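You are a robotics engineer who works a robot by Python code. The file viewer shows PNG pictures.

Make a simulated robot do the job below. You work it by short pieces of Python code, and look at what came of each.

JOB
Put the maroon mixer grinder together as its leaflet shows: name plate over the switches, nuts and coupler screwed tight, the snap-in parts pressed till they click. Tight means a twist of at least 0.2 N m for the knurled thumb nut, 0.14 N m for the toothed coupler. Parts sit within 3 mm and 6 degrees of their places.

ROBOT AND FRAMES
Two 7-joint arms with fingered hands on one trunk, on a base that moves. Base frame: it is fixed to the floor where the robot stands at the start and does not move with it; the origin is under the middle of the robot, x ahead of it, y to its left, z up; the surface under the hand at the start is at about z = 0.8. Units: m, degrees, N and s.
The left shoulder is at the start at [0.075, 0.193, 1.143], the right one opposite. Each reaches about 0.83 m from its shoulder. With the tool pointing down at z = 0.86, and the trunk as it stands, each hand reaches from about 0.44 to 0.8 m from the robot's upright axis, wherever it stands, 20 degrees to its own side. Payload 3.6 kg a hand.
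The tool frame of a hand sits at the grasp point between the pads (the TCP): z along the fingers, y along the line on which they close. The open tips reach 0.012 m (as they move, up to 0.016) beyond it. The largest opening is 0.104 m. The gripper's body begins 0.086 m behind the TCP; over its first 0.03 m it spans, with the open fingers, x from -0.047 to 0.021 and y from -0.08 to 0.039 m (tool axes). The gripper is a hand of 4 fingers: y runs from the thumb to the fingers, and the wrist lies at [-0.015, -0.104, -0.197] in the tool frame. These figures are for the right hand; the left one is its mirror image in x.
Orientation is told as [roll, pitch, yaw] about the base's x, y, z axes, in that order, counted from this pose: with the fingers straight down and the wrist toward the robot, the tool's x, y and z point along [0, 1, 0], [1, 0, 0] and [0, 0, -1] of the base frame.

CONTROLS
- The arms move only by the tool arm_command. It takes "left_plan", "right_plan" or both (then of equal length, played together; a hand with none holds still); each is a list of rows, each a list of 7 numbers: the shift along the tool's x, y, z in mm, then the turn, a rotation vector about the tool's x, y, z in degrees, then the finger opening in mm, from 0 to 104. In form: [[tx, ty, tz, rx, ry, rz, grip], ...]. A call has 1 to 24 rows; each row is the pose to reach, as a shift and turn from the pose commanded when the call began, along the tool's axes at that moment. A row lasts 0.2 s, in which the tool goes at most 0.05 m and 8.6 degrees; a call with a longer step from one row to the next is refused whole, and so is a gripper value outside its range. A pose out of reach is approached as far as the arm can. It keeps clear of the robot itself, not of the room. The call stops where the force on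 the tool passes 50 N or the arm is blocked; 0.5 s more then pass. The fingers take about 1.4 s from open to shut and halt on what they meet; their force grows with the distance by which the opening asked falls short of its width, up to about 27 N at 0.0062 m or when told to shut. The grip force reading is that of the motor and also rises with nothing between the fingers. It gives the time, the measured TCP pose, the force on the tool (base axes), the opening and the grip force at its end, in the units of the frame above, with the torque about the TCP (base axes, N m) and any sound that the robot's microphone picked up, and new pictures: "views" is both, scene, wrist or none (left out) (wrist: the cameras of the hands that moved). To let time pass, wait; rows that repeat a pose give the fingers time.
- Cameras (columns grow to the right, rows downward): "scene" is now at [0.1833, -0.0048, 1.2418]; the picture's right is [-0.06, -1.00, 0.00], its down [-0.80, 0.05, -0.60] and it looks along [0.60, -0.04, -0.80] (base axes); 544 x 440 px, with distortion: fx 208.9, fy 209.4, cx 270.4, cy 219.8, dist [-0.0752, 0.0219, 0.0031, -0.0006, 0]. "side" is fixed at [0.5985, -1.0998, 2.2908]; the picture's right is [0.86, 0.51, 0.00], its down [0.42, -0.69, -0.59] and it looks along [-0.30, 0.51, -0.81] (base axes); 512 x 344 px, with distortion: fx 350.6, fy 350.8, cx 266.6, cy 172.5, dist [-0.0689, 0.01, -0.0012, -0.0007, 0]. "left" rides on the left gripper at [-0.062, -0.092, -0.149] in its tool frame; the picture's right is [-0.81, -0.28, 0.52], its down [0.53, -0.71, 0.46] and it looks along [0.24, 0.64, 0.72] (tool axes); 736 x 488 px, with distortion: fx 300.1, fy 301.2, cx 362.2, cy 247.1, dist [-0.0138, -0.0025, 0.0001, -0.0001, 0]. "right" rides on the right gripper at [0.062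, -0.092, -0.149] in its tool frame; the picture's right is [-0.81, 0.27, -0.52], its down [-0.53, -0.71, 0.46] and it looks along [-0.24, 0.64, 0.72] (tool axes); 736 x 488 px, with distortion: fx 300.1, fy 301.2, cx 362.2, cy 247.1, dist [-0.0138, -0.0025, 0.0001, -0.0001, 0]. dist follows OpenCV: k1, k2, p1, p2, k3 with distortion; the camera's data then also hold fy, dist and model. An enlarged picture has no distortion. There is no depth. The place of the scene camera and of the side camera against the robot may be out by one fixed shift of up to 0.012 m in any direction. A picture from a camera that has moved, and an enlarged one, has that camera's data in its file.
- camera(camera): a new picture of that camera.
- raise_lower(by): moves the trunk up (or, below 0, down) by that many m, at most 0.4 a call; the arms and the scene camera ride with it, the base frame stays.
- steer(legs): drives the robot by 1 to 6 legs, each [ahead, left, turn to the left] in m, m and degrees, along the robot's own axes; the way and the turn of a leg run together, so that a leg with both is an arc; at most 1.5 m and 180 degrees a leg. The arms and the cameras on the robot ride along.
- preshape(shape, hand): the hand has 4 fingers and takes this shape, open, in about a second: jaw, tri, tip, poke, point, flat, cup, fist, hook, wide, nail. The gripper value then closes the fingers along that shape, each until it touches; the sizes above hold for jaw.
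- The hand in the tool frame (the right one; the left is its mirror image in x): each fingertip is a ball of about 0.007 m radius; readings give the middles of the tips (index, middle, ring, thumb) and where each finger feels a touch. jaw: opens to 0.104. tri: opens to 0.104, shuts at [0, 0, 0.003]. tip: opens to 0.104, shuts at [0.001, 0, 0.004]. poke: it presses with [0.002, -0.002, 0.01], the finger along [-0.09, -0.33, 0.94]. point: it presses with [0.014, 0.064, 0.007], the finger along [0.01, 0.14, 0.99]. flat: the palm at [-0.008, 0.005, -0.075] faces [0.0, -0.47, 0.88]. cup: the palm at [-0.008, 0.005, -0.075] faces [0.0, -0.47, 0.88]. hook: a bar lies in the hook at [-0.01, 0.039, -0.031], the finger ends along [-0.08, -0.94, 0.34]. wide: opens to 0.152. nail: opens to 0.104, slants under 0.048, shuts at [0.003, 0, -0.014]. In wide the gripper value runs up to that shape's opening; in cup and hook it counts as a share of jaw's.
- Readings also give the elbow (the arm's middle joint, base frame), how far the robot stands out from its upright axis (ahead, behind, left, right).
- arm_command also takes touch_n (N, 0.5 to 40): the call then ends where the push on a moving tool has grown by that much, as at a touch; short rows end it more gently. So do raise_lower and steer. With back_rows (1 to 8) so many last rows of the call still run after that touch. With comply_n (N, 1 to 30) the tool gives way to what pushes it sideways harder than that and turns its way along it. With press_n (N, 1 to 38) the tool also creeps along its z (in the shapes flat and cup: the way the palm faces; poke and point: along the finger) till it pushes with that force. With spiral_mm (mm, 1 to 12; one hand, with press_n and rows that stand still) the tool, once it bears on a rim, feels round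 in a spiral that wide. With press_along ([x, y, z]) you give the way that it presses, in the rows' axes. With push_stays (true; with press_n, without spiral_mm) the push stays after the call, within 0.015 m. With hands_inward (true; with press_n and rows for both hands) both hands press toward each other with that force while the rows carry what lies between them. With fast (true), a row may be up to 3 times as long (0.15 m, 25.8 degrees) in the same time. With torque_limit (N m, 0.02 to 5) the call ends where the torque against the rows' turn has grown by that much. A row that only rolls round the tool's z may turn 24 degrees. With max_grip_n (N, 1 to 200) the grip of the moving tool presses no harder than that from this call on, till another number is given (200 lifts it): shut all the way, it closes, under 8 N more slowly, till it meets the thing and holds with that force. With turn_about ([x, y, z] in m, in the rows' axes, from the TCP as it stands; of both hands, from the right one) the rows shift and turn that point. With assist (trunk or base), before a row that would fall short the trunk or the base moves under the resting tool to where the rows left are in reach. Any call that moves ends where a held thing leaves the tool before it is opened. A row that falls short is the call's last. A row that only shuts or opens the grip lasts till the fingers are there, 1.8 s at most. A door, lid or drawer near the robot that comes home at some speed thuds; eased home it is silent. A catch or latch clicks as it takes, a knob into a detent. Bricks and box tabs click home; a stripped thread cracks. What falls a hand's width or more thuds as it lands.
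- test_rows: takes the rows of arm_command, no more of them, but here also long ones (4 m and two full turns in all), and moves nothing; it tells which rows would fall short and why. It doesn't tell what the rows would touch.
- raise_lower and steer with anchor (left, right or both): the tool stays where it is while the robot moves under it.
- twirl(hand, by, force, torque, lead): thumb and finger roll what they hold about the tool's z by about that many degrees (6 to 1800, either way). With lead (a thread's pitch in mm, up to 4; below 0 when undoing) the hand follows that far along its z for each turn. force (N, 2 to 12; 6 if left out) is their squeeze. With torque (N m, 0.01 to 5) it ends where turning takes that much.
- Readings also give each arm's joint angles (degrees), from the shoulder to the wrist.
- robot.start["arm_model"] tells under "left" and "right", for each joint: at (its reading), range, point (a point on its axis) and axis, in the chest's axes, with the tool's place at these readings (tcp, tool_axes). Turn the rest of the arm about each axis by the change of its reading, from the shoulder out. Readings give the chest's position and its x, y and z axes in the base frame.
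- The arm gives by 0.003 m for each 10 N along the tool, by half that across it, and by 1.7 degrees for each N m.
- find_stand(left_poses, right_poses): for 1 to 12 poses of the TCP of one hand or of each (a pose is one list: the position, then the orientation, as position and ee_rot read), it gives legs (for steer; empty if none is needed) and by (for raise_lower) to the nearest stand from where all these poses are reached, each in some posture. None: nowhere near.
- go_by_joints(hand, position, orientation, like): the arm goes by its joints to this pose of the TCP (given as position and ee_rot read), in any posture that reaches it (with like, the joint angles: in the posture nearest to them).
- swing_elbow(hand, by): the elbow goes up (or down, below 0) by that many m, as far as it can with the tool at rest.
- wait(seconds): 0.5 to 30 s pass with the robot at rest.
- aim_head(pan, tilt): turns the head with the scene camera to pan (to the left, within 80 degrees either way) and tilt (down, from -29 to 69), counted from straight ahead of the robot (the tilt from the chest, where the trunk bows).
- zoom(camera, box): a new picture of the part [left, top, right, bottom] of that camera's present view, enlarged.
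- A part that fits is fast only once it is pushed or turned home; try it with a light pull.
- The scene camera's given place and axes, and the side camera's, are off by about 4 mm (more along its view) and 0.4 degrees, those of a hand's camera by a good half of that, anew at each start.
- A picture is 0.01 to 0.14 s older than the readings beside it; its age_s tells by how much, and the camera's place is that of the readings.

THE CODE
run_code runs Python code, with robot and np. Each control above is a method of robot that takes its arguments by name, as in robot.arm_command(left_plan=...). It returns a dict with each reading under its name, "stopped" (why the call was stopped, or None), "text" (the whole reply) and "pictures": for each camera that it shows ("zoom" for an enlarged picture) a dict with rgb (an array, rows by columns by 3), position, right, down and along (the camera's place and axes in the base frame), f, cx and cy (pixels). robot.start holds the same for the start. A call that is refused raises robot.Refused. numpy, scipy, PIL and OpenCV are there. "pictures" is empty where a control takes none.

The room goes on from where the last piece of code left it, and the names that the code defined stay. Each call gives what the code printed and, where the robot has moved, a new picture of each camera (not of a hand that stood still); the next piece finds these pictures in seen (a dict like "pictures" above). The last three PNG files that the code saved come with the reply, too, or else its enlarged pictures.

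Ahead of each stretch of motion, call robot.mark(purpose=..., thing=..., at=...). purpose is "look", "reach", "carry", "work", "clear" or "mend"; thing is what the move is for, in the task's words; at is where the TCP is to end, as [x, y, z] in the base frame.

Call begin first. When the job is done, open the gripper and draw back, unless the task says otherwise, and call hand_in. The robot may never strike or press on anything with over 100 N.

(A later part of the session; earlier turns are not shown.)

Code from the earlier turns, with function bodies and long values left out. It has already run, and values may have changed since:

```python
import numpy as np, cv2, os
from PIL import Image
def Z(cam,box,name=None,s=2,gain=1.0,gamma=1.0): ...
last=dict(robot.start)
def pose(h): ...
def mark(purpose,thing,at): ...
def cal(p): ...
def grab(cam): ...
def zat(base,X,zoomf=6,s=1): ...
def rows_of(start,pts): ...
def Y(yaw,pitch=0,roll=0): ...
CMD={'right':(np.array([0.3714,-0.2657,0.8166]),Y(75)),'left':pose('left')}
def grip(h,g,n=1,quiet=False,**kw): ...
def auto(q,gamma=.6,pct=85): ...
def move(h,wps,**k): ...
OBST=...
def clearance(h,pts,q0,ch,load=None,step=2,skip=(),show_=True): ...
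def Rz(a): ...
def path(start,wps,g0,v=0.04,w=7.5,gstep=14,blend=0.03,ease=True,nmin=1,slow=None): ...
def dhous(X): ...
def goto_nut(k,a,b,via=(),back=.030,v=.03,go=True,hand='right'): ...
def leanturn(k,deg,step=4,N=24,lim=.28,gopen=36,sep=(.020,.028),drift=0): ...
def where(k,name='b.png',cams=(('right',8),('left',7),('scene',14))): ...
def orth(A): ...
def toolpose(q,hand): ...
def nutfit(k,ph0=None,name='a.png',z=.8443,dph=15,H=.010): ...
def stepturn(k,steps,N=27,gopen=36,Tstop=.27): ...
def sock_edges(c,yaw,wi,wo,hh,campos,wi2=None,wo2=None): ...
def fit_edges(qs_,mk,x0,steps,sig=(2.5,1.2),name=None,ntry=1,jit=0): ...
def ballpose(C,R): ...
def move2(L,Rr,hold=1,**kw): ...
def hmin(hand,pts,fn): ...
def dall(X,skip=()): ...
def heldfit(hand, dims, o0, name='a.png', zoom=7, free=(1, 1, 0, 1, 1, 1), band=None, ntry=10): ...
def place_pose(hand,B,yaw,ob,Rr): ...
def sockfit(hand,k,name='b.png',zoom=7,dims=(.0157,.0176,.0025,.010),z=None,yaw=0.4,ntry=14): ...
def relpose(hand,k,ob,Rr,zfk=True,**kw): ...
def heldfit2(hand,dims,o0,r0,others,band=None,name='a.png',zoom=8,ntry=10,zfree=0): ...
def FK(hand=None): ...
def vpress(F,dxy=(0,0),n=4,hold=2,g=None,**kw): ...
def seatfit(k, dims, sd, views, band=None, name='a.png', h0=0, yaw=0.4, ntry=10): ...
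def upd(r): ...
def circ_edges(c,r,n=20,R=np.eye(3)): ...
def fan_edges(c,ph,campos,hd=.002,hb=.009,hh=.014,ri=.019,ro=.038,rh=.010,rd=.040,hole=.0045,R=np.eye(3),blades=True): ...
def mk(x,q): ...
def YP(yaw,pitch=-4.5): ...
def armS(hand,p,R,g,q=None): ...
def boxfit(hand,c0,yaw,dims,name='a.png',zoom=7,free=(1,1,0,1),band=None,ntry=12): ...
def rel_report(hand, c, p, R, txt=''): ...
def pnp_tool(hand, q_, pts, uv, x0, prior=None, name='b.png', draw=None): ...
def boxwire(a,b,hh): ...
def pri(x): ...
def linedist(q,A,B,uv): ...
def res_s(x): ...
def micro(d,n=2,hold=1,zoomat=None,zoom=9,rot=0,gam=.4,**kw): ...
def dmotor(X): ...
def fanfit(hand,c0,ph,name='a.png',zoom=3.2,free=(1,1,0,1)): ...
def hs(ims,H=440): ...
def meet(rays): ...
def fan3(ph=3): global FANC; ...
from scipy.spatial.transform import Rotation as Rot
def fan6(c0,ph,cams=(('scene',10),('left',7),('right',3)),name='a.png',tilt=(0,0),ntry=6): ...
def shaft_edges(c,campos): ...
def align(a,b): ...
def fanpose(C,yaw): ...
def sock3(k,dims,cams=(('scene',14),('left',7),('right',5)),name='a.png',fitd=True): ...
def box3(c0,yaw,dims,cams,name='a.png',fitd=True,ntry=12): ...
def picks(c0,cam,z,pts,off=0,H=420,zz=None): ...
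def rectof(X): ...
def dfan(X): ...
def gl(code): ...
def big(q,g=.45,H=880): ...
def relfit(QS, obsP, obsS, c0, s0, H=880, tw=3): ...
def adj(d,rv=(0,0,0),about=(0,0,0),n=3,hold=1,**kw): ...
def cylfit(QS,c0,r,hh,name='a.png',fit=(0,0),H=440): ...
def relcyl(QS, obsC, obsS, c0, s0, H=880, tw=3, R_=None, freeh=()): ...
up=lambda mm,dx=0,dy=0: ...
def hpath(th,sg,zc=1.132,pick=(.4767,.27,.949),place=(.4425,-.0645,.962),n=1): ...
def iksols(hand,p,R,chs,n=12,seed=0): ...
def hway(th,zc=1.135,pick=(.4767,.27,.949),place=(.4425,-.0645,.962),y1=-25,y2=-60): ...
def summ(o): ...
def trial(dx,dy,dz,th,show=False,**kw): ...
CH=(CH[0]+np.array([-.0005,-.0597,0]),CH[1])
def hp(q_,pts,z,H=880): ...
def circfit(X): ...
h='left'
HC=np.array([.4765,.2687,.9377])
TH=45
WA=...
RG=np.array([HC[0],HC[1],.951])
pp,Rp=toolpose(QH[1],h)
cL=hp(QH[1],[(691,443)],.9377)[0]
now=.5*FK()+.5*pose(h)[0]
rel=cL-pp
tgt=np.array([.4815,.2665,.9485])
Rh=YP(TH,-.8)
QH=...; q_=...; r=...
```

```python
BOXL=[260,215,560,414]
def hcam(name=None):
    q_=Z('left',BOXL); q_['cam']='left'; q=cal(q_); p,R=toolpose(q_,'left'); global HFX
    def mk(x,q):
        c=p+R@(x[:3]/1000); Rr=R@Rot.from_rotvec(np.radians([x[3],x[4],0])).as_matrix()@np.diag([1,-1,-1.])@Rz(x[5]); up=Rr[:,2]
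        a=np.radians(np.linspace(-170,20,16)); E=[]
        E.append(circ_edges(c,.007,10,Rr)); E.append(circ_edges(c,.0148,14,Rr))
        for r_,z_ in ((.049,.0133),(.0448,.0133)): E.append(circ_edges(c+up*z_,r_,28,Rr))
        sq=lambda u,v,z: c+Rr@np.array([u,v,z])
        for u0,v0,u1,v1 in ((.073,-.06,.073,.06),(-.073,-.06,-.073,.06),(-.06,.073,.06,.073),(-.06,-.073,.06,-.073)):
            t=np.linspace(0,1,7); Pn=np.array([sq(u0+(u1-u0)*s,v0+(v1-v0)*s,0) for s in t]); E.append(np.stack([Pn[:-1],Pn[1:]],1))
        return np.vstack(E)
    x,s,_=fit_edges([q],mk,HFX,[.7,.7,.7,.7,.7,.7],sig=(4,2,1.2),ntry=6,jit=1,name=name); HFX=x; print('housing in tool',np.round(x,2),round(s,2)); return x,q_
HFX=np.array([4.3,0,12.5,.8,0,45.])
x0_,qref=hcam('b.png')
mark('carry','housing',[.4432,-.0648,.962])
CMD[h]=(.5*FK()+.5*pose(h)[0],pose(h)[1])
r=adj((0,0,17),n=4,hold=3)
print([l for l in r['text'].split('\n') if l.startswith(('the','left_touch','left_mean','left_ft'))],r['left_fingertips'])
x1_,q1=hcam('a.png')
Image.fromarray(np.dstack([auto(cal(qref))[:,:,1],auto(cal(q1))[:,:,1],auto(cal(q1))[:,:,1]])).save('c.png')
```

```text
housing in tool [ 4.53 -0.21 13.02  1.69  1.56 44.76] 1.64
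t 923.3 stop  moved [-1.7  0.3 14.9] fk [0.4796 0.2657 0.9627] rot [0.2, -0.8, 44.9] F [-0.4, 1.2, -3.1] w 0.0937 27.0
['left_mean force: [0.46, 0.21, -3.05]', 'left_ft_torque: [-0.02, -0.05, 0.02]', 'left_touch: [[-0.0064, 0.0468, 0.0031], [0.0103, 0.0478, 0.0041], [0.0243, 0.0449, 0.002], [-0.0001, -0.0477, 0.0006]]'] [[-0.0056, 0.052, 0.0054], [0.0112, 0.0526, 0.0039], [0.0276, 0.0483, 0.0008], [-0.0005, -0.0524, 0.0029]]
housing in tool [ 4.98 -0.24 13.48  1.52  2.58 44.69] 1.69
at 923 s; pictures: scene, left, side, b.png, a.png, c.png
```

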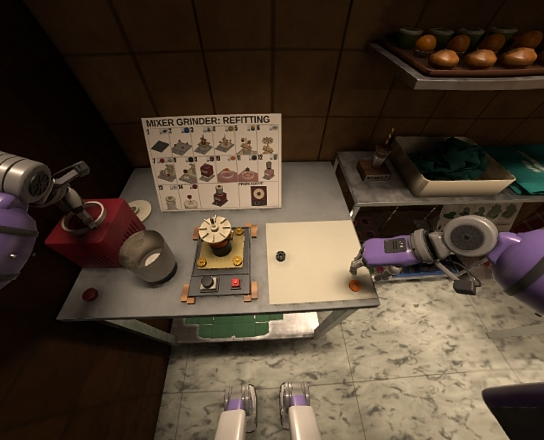

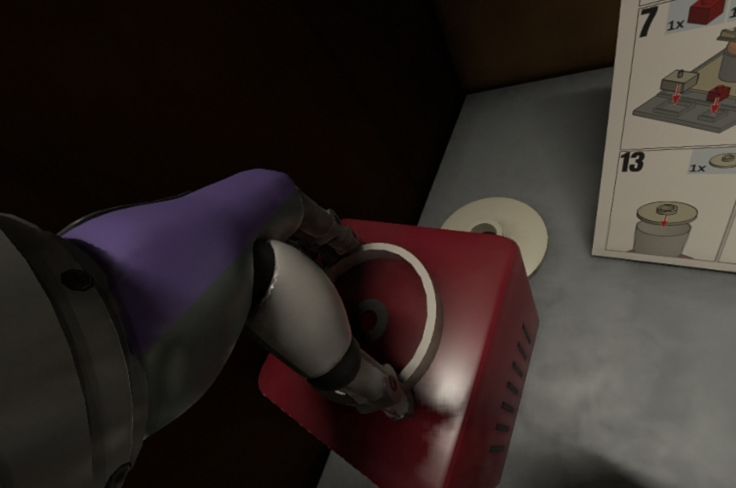

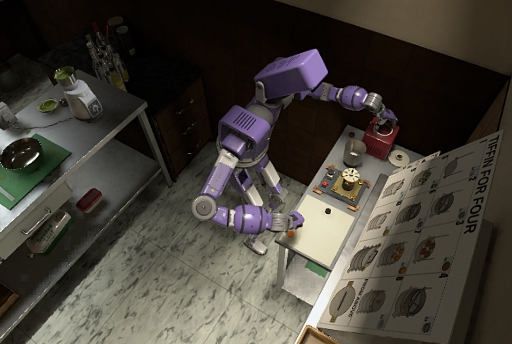

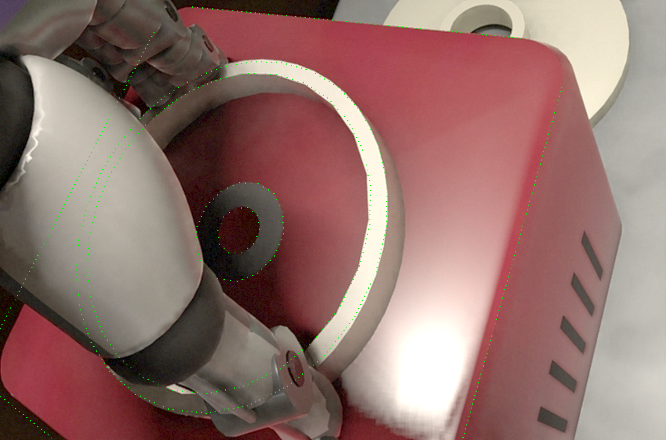

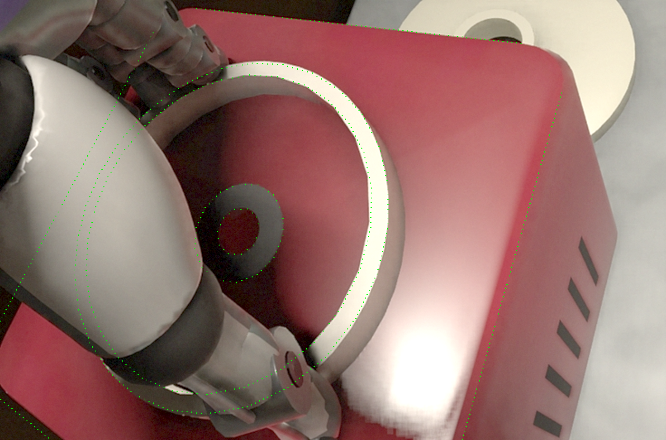

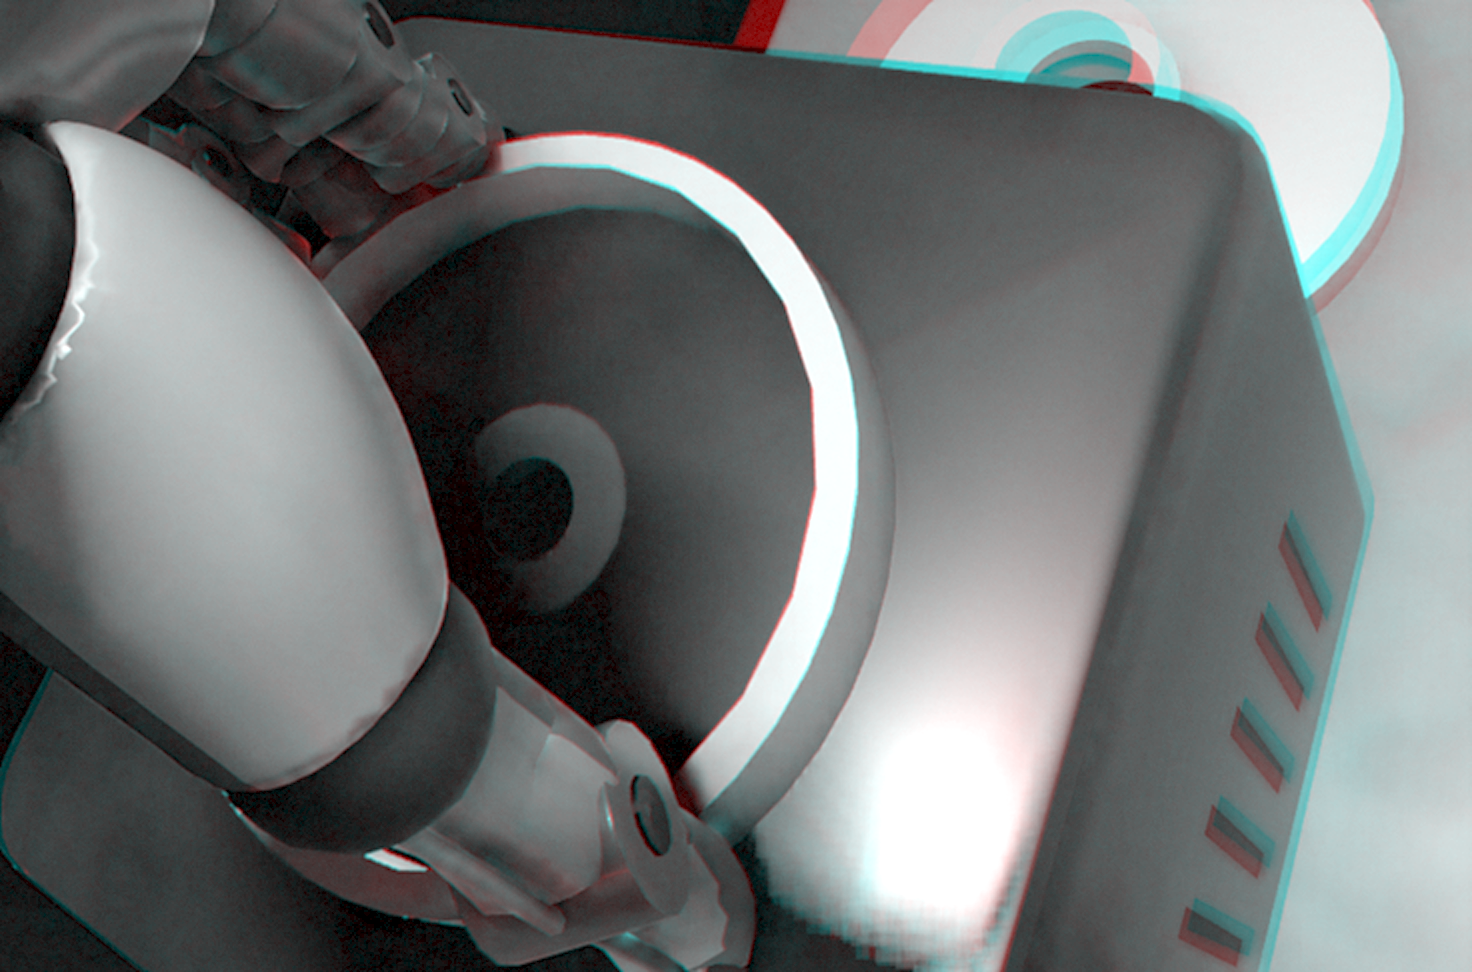

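```python
pk=np.array([.481,.2658,.949])
r=move(h,[(pk+[.012,-.02,.045],YP(TH-8,-.8),0)],v=.012,w=4,hold=1)
x2_,q2=hcam('a.png')
Image.fromarray(np.dstack([auto(cal(q1))[:,:,1],auto(cal(q2))[:,:,1],auto(cal(q2))[:,:,1]])).save('c.png')
```

```text
t=924.7 stop=None pos=[0.4916, 0.2467, 0.9931] rot=[0.3, -0.7, 36.9] F=[-0.5, 0.1, -3.1] T=[-0.02, -0.04, 0.0] w=0.0937 g=27.0
   q=[36.5, 49.1, -4.1, 107.6, 25.2, -92.1, 46.7] elbow=[0.1372, 0.2517, 1.0757]
   > left_touch: [[-0.0053, 0.0472, 0.0037], [0.0102, 0.048, 0.0045], [0.0255, 0.0448, 0.0033], [0.0017, -0.0487, 0.0007]]
   > left joints allow a turn about the tool's z of: [150.0, -40.0]
   meas-cmd [-1.4  0.9 -0.9]
housing in tool [ 4.92  0.51 15.35  1.93  0.66 43.61] 1.58
at 925 s; pictures: scene, left, side, a.png, c.png
```

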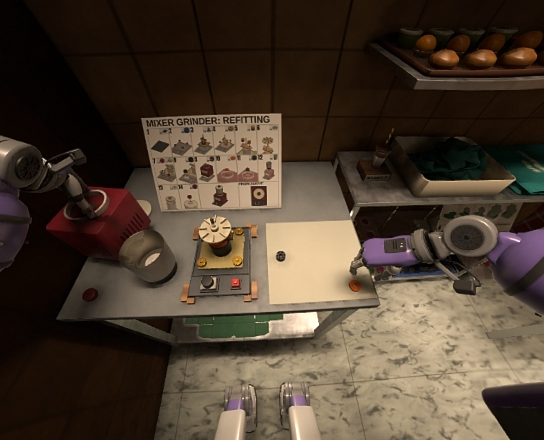

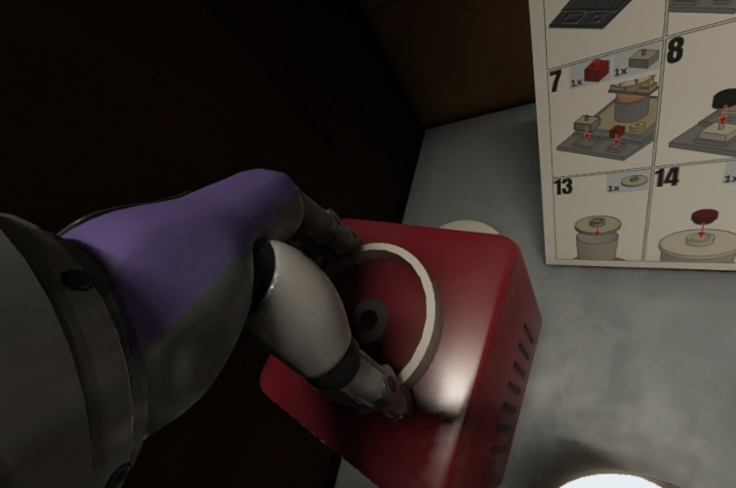

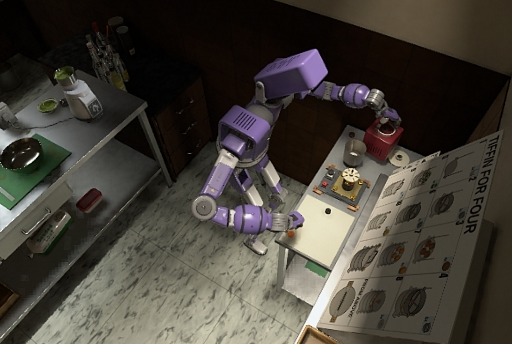

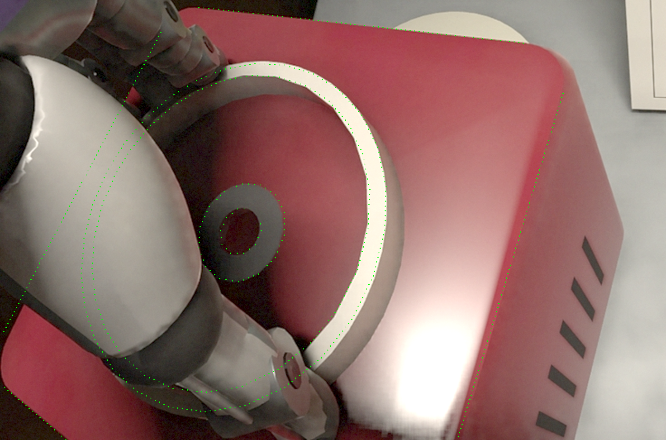

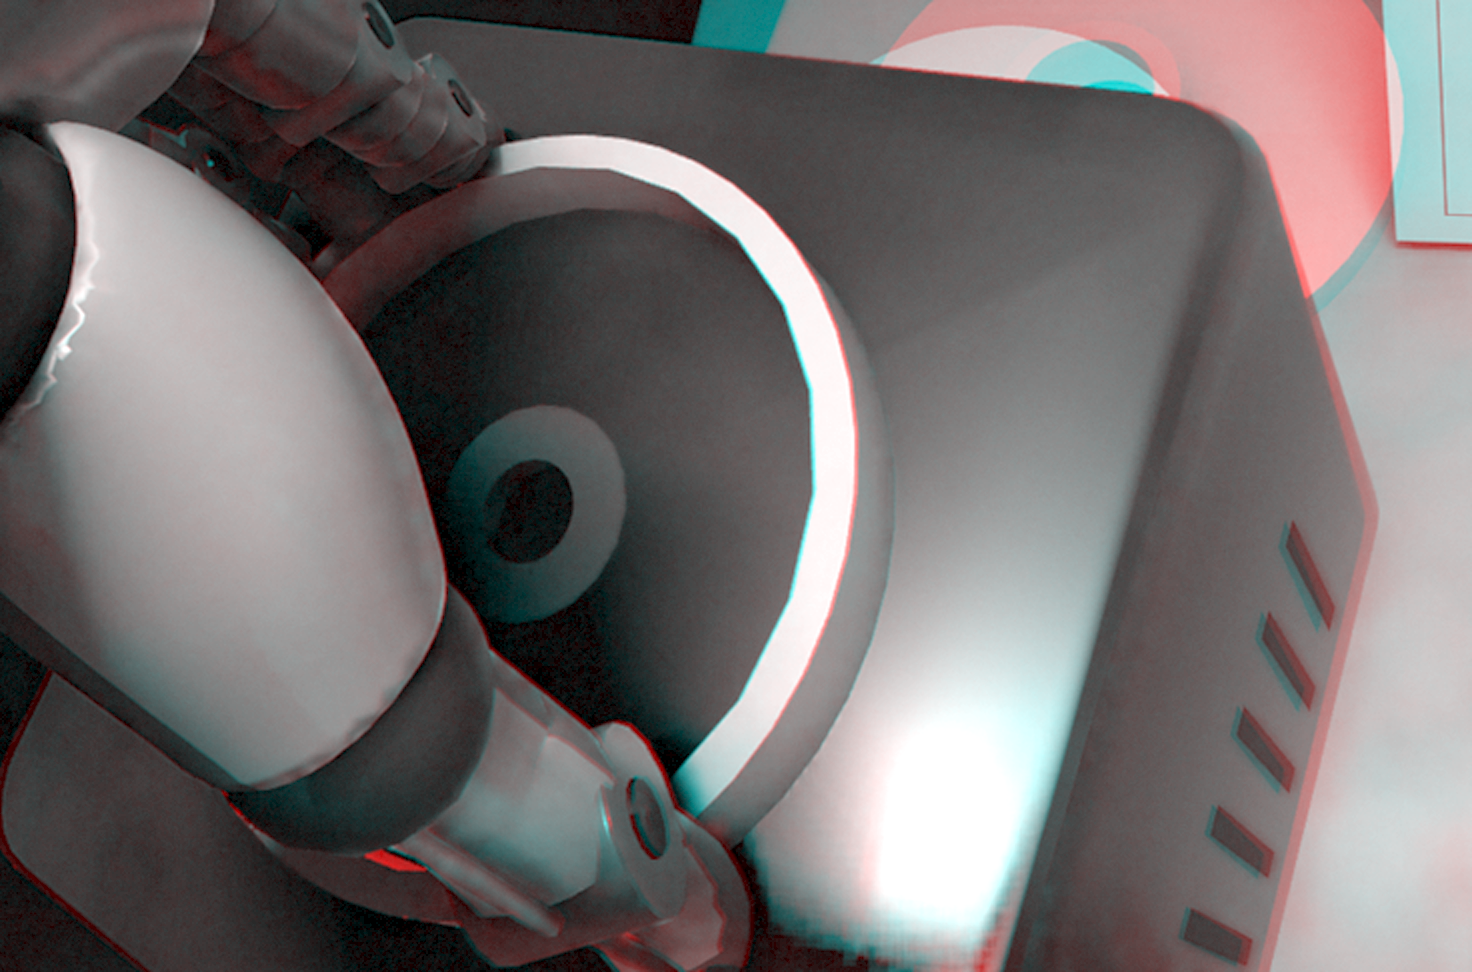

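```python
OFFH=np.array([.0049,0,.0135]); RIM=np.array([.4432,-.0648,.817]); Rend=YP(-134.5,-.8)
pl=RIM-Rend@OFFH; 
WH=[(np.array([.502,.238,1.10]),YP(TH-28,-.8),0),(np.array([.482,.16,1.128]),YP(TH-68,-.8),0),(np.array([.46,.06,1.137]),YP(TH-122,-.8),0),(np.array([pl[0],pl[1],1.137]),Rend,0)]
pts=path(CMD[h],WH,0,v=.03,w=8,blend=.03); print(len(pts))
def hbottom(p,R):
    c=p+R@OFFH; yaw=np.degrees(np.arctan2(R[1,1],R[0,1]))-45.5; Rr=Rz(yaw); t=np.linspace(-.068,.068,9)
    E=np.array([[a,s*.073,-.1332] for a in t for s in(-1,1)]+[[s*.073,a,-.1332] for a in t for s in(-1,1)]); return c+E@Rr.T
def hclear(pts):
    best={}
    for i,(p_,R_,g_) in enumerate(pts):
        for X in hbottom(p_,R_):
            for k in ('wall','leaf','jar','motor','fan'):
                d=OBST[k](X)
                if k not in best or d<best[k][0]: best[k]=(round(d,3),i)
    print(best)
fine=path(CMD[h],WH,0,v=.006,w=2,blend=.03); hclear(fine)
o=clearance(h,pts,np.array(last['left_joint angles']),CH,step=3,skip=('housing',))
print(robot.test_rows(left_plan=rows_of(CMD[h],pts[:24]))['text'])
```

```text
25
{'wall': (0.027, 13), 'leaf': (0.072, 0), 'jar': (0.027, 0), 'motor': (0.018, 73), 'fan': (0.053, 67)}
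0 [0.494 0.245 1.01 ] [ 38  50  -3 108  28 -93  44] e0 m22 elb [0.14 0.26 1.08] wall/elbow 53
3 [0.5   0.234 1.091] [ 49  54  -2 108  43 -96  29] e0 m19 elb [0.16 0.27 1.12] wall/elbow 38
6 [0.491 0.196 1.115] [ 51  55  -1 108  58 -95  12] e0 m20 elb [0.17 0.27 1.13] wall/elbow 35
9 [0.48  0.152 1.128] [ 56  54  -3 107  71 -96  -4] e0 m19 elb [0.18 0.27 1.13] wall/elbow 41
12 [0.471 0.11  1.133] [  62   50   -7  103   81 -101  -20] e0 m14 elb [0.21 0.25 1.13] wall/elbow 55
15 [0.462 0.068 1.136] [  68   44  -13   99   89 -107  -35] e0 m8 elb [0.24 0.23 1.14] wall/elbow 78
18 [0.453 0.021 1.137] [  74   37  -19   94   95 -114  -47] e0 m1 elb [0.27 0.2  1.14] wall/elbow 112
21 [ 0.445 -0.028  1.137] [  83   33  -35   88  105 -115  -61] e0 m0 elb [0.3  0.17 1.17] wall/elbow 134
24 [ 0.44  -0.061  1.137] [  91   30  -47   84  111 -115  -72] e0 m0 elb [0.32 0.15 1.2 ] wall/elbow 154
  min: wall/elbow@5 35, back/wrist@24 297, leaf/tip@0 184, jar/tip@0 112, table/pip@0 230, motor/tip@21 154, fan/tip@20 189, trunk/@0 200 | margin 0 err 0.0
every row is in reach
left fingertips at the last pose, as now bent (base frame): [[0.4, -0.09, 1.133], [0.412, -0.102, 1.134], [0.427, -0.11, 1.137], [0.474, -0.017, 1.133]]
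at 925 s; pictures: scene, side
```

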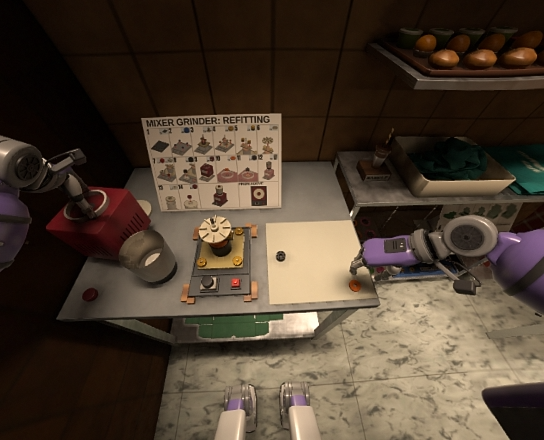

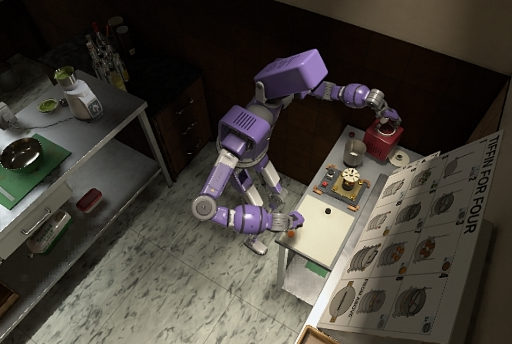

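```python
pts=path(CMD[h],WH,0,v=.032,w=8.4,blend=.03); print(len(pts))
r=move(h,WH,v=.032,w=8.4,blend=.03); print(FK(),r['left_fingertips'])
x3_,q3=hcam('a.png')
Image.fromarray(np.dstack([auto(cal(q2))[:,:,1],auto(cal(q3))[:,:,1],auto(cal(q3))[:,:,1]])).save('c.png')
```

```text
23
t=929.8 stop=None pos=[0.438, -0.059, 1.1369] rot=[0.0, -0.9, -134.6] F=[-0.6, 0.5, -2.7] T=[0.06, 0.01, 0.0] w=0.0937 g=27.3
   q=[99.3, 35.4, -63.4, 83.7, 119.9, -106.0, -76.9] elbow=[0.3086, 0.1741, 1.2377]
   > left_touch: [[-0.0053, 0.0461, 0.0034], [0.0104, 0.0491, 0.0036], [0.0249, 0.0459, 0.0025], [0.0005, -0.0469, 0.0016]]
   > left joints allow a turn about the tool's z of: [90.0, -260.0]
   meas-cmd [-1.8  2.2 -0.1]
[ 0.4391 -0.0608  1.1333] [[-0.0056, 0.052, 0.0054], [0.0112, 0.0526, 0.0039], [0.0272, 0.0487, 0.0002], [-0.0005, -0.0524, 0.0029]]
housing in tool [ 4.8   0.31 16.32  1.07  0.89 42.94] 0.79
at 930 s; pictures: scene, left, side, a.png, c.png
```

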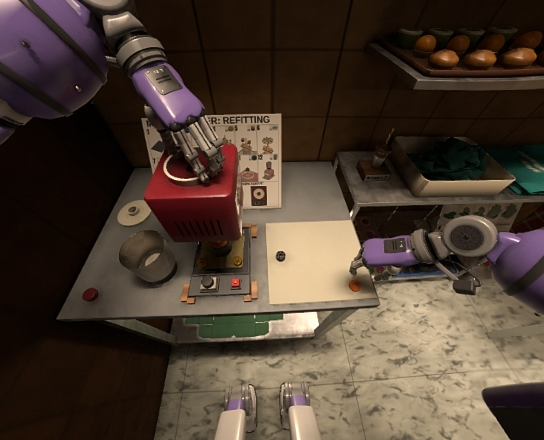

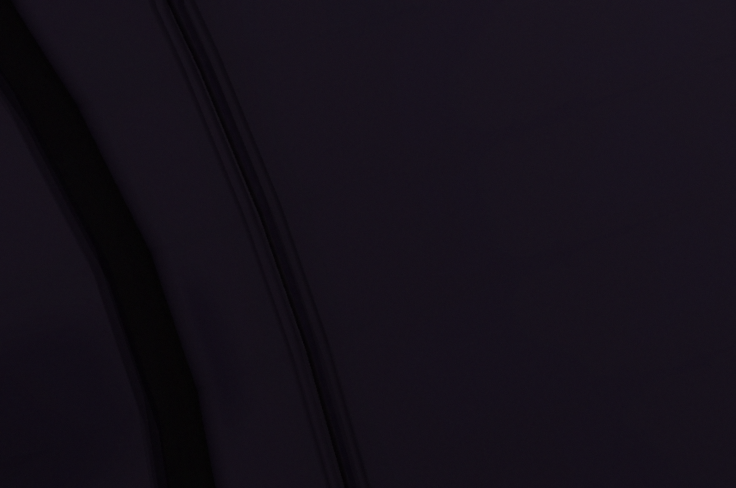

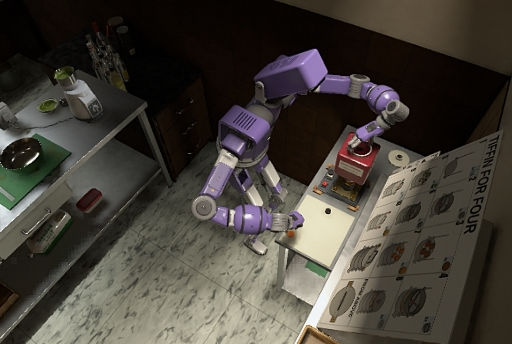

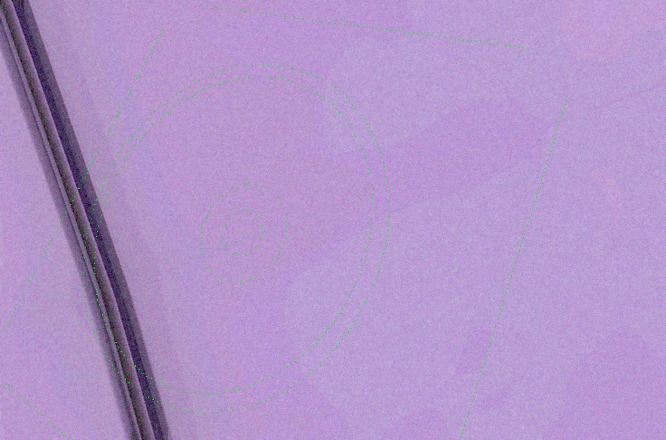

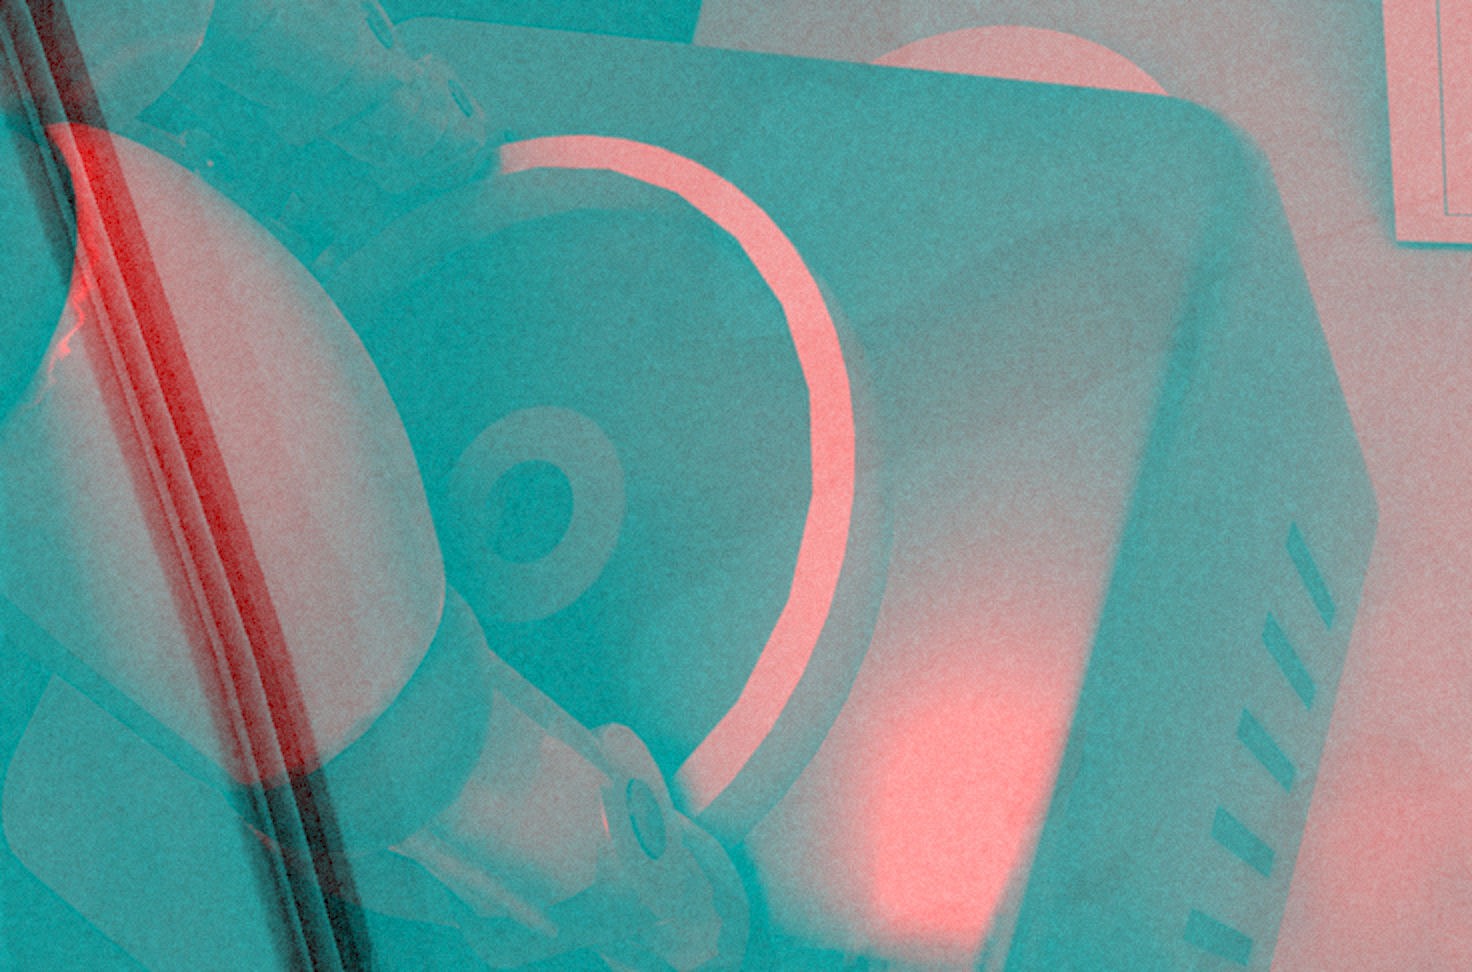

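```python
HN=np.array([.4432,-.0648,1.06])
Image.fromarray(big(zat(grab('scene'),HN,3),.7)).save('a.png'); Image.fromarray(big(zat(grab('side'),HN,6),.7)).save('b.png')
q_=zat(grab('right'),HN,2.5)
if q_ is not None: Image.fromarray(big(q_,.6)).save('c.png')
else: Image.fromarray(grab('right')['rgb']).save('c.png')
```

```text
at 930 s; pictures: a.png, b.png, c.png
```

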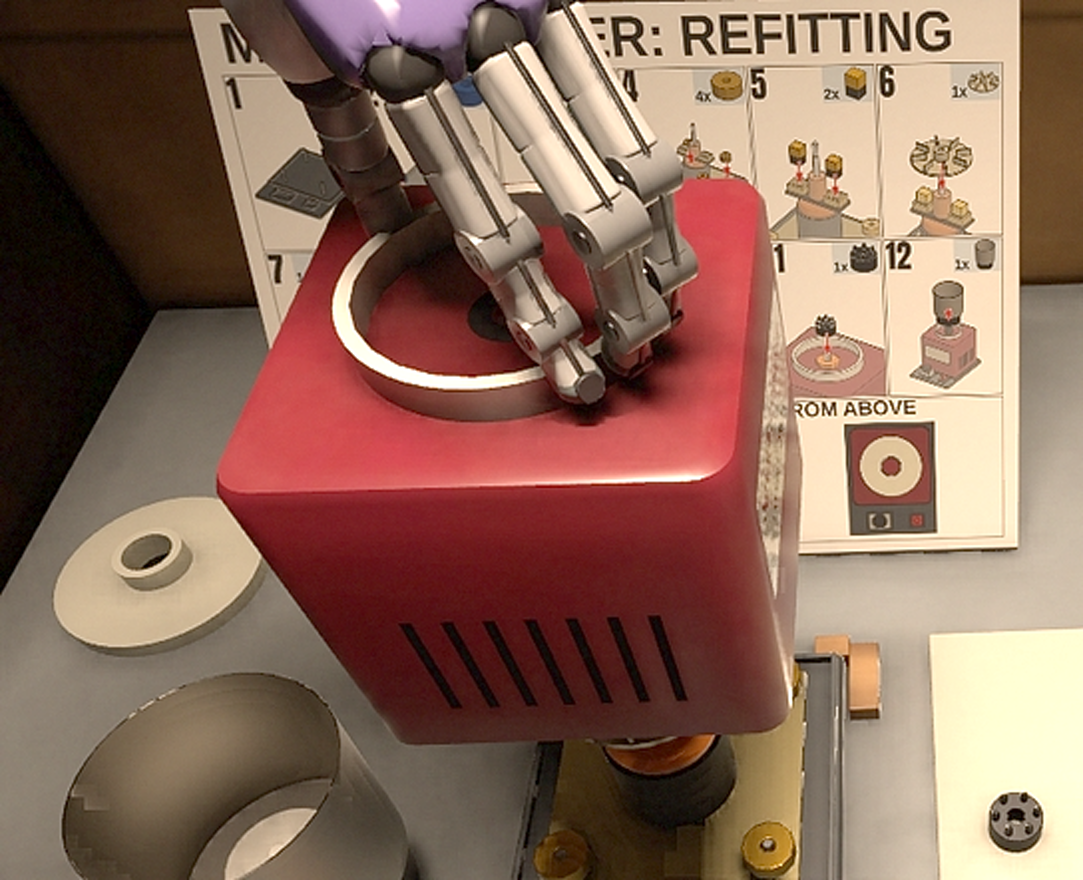

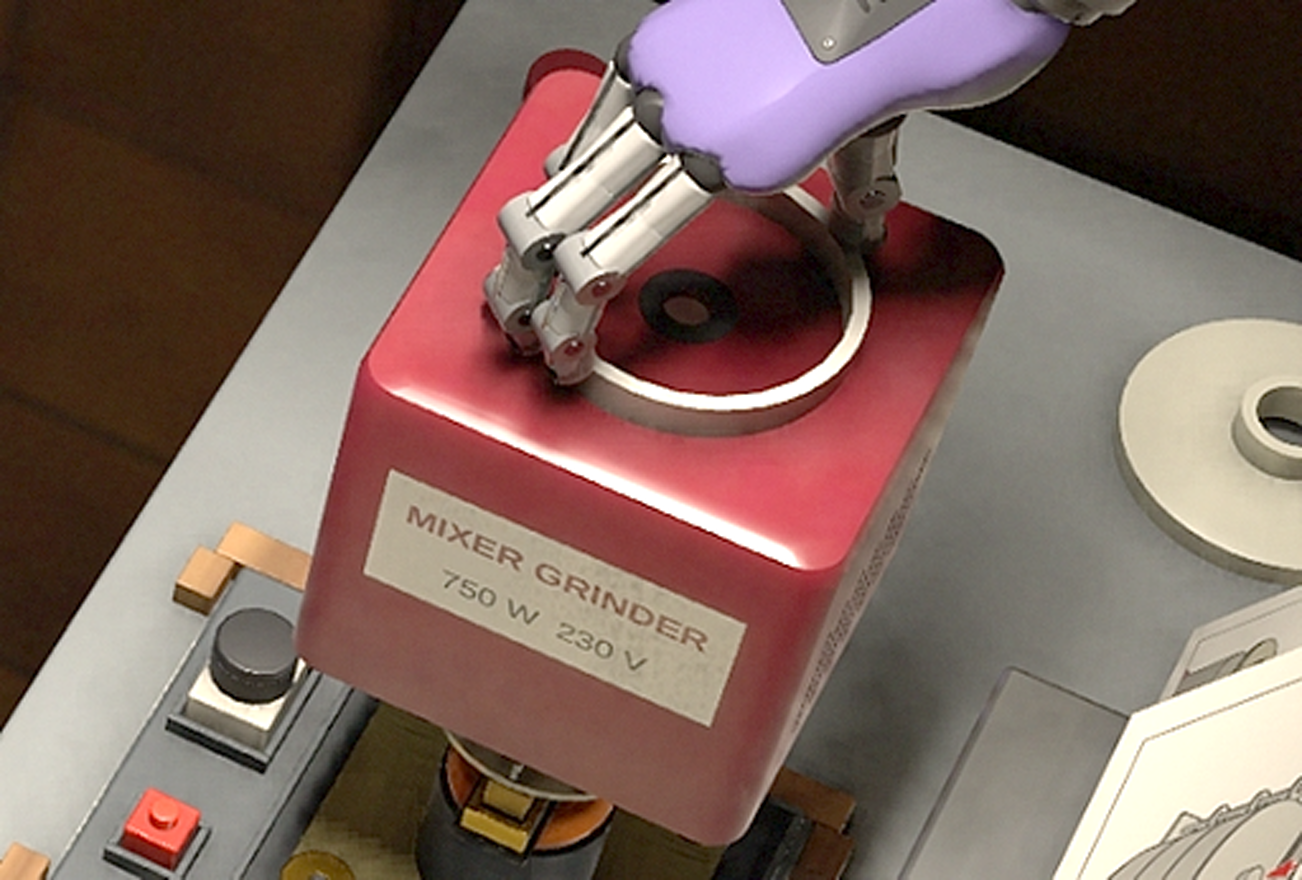

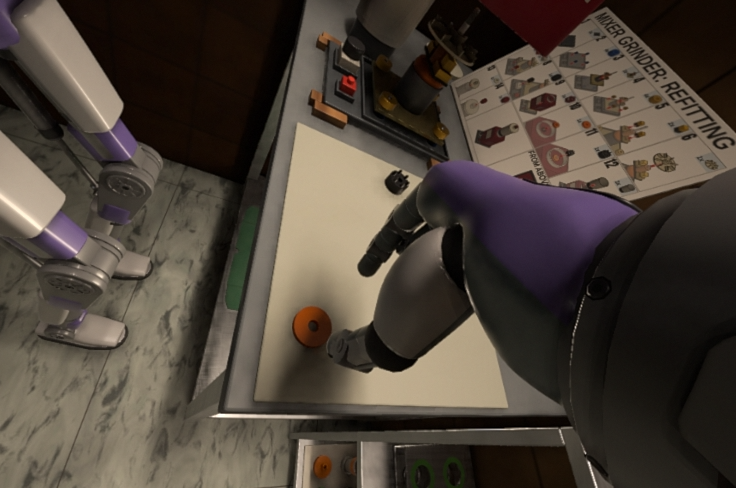

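```python
CMD[h]=(.5*FK()+.5*pose(h)[0],pose(h)[1]); qL=np.array(last['left_joint angles'])
def hpose(yaw,z): R=YP(yaw,-.8); p=RIM-R@OFFH; p[2]=z; return (p,R,0)
for nm,Wt in (('turn low',[hpose(-140,1.06),hpose(-180,1.03),hpose(-224.5,1.02),hpose(-224.5,.9637)]),('turn along',[hpose(-180,1.08),hpose(-224.5,1.025),hpose(-224.5,.9637)])):
    pts=path(CMD[h],Wt,0,v=.02,w=7,blend=.02); print(nm,len(pts))
    o=clearance(h,pts,qL,CH,step=3,skip=('housing',))
    print(robot.test_rows(left_plan=rows_of(CMD[h],pts[:24]))['text'])
```

```text
turn low 21
0 [ 0.439 -0.06   1.125] [  98   36  -64   84  119 -106  -78] e0 m9 elb [0.31 0.18 1.23] wall/elbow 131
3 [ 0.44  -0.061  1.068] [  93   35  -66   83  115 -104  -86] e0 m11 elb [0.31 0.17 1.2 ] motor/tip 88
6 [ 0.442 -0.06   1.047] [  93   30  -69   78  112 -112 -102] e0 m3 elb [0.32 0.15 1.2 ] motor/tip 68
9 [ 0.443 -0.06   1.034] [ 100   25  -82   74  113 -115 -121] e0 m0 elb [0.34 0.12 1.22] motor/tip 56
12 [ 0.445 -0.061  1.026] [ 106   21  -94   74  113 -115 -140] e0 m0 elb [0.35 0.1  1.25] motor/tip 49
15 [ 0.446 -0.061  1.02 ] [ 110   19 -101   78  109 -115 -157] e0 m0 elb [0.35 0.09 1.26] motor/tip 43
18 [ 0.447 -0.061  0.985] [ 107   17 -104   78  103 -112 -163] e0 m3 elb [0.35 0.08 1.25] motor/tip 18
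20 [ 0.447 -0.061  0.964] [ 105   17 -105   77  101 -110 -164] e0 m5 elb [0.35 0.08 1.24] motor/tip 16
  min: wall/elbow@0 131, back/wrist@9 272, leaf/cam@20 175, jar/tip@20 95, table/pip@20 184, motor/tip@19 16, fan/tip@20 16, trunk/@16 191 | margin 0 err 0.1
every row is in reach
left fingertips at the last pose, as now bent (base frame): [[0.413, -0.022, 0.962], [0.401, -0.033, 0.963], [0.392, -0.047, 0.967], [0.483, -0.099, 0.962]]
turn along 18
0 [ 0.439 -0.06   1.131] [  99   35  -64   83  120 -108  -80] e0 m7 elb [0.32 0.17 1.23] wall/elbow 136
3 [ 0.441 -0.06   1.106] [ 101   29  -71   77  119 -115  -99] e0 m0 elb [0.33 0.15 1.24] motor/tip 126
6 [ 0.443 -0.06   1.082] [ 109   26  -88   74  122 -115 -122] e0 m0 elb [0.34 0.12 1.27] motor/tip 102
9 [ 0.445 -0.061  1.057] [ 112   21  -99   75  118 -115 -142] e0 m0 elb [0.35 0.1  1.28] motor/tip 78
12 [ 0.446 -0.061  1.032] [ 112   18 -103   78  110 -115 -158] e0 m0 elb [0.35 0.09 1.28] motor/tip 54
15 [ 0.447 -0.061  0.985] [ 108   17 -106   78  104 -111 -163] e0 m4 elb [0.35 0.08 1.25] motor/tip 18
17 [ 0.447 -0.061  0.964] [ 106   16 -107   77  103 -109 -164] e0 m6 elb [0.35 0.08 1.24] motor/tip 16
  min: wall/elbow@0 136, back/wrist@5 272, leaf/cam@17 175, jar/tip@17 95, table/pip@17 184, motor/tip@16 16, fan/tip@17 16, trunk/@12 188 | margin 0 err 0.1
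every row is in reach
left fingertips at the last pose, as now bent (base frame): [[0.413, -0.022, 0.962], [0.401, -0.033, 0.963], [0.392, -0.047, 0.967], [0.483, -0.099, 0.962]]
at 930 s; pictures: scene, side
```

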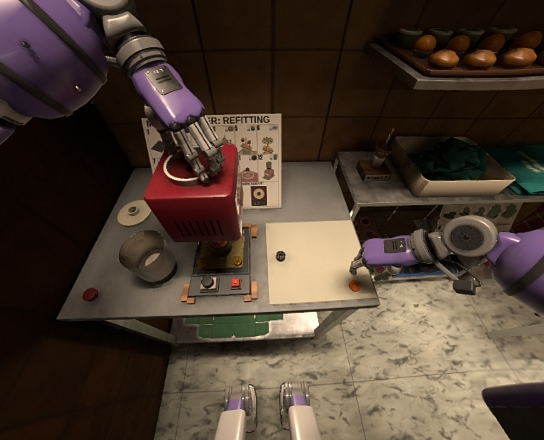

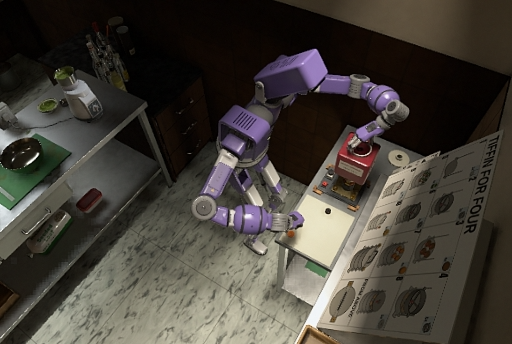

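```python
Wt=[hpose(-180,1.08),hpose(-224.5,1.022)]
r=move(h,Wt,v=.02,w=7,blend=.02,hold=1); print(FK(),r['left_fingertips'])
HN=np.array([.4432,-.0648,.90])
QH=[zat(grab('scene'),HN,3.5),zat(grab('right'),np.array([.44,-.10,.86]),2.4),zat(grab('side'),HN+[0,0,.02],7)]
for q_,n_ in zip(QH,('a.png','b.png','c.png')): Image.fromarray(big(q_,.6)).save(n_)
```

```text
t=933.0 stop=None pos=[0.4474, -0.0622, 1.0236] rot=[0.0, -0.6, 135.6] F=[-1.1, 0.4, -2.8] T=[-0.01, 0.0, 0.04] w=0.0948 g=27.5
   q=[115.9, 16.3, -110.9, 79.5, 111.7, -109.8, -164.2] elbow=[0.3488, 0.0782, 1.2966]
   > left_touch: [[-0.0053, 0.0471, 0.0039], [0.01, 0.049, 0.0048], [0.0257, 0.046, 0.0049], [0.0012, -0.0467, 0.0022]]
   > left joints allow a turn about the tool's z of: [10.0, -160.0]
   meas-cmd [ 0.6 -0.8  1.6]
[ 0.4466 -0.0628  1.0197] [[-0.0056, 0.052, 0.0054], [0.0097, 0.0532, 0.0052], [0.0273, 0.0482, 0.0009], [0.0015, -0.0521, 0.0032]]
at 933 s; pictures: scene, left, side, a.png, b.png, c.png
```

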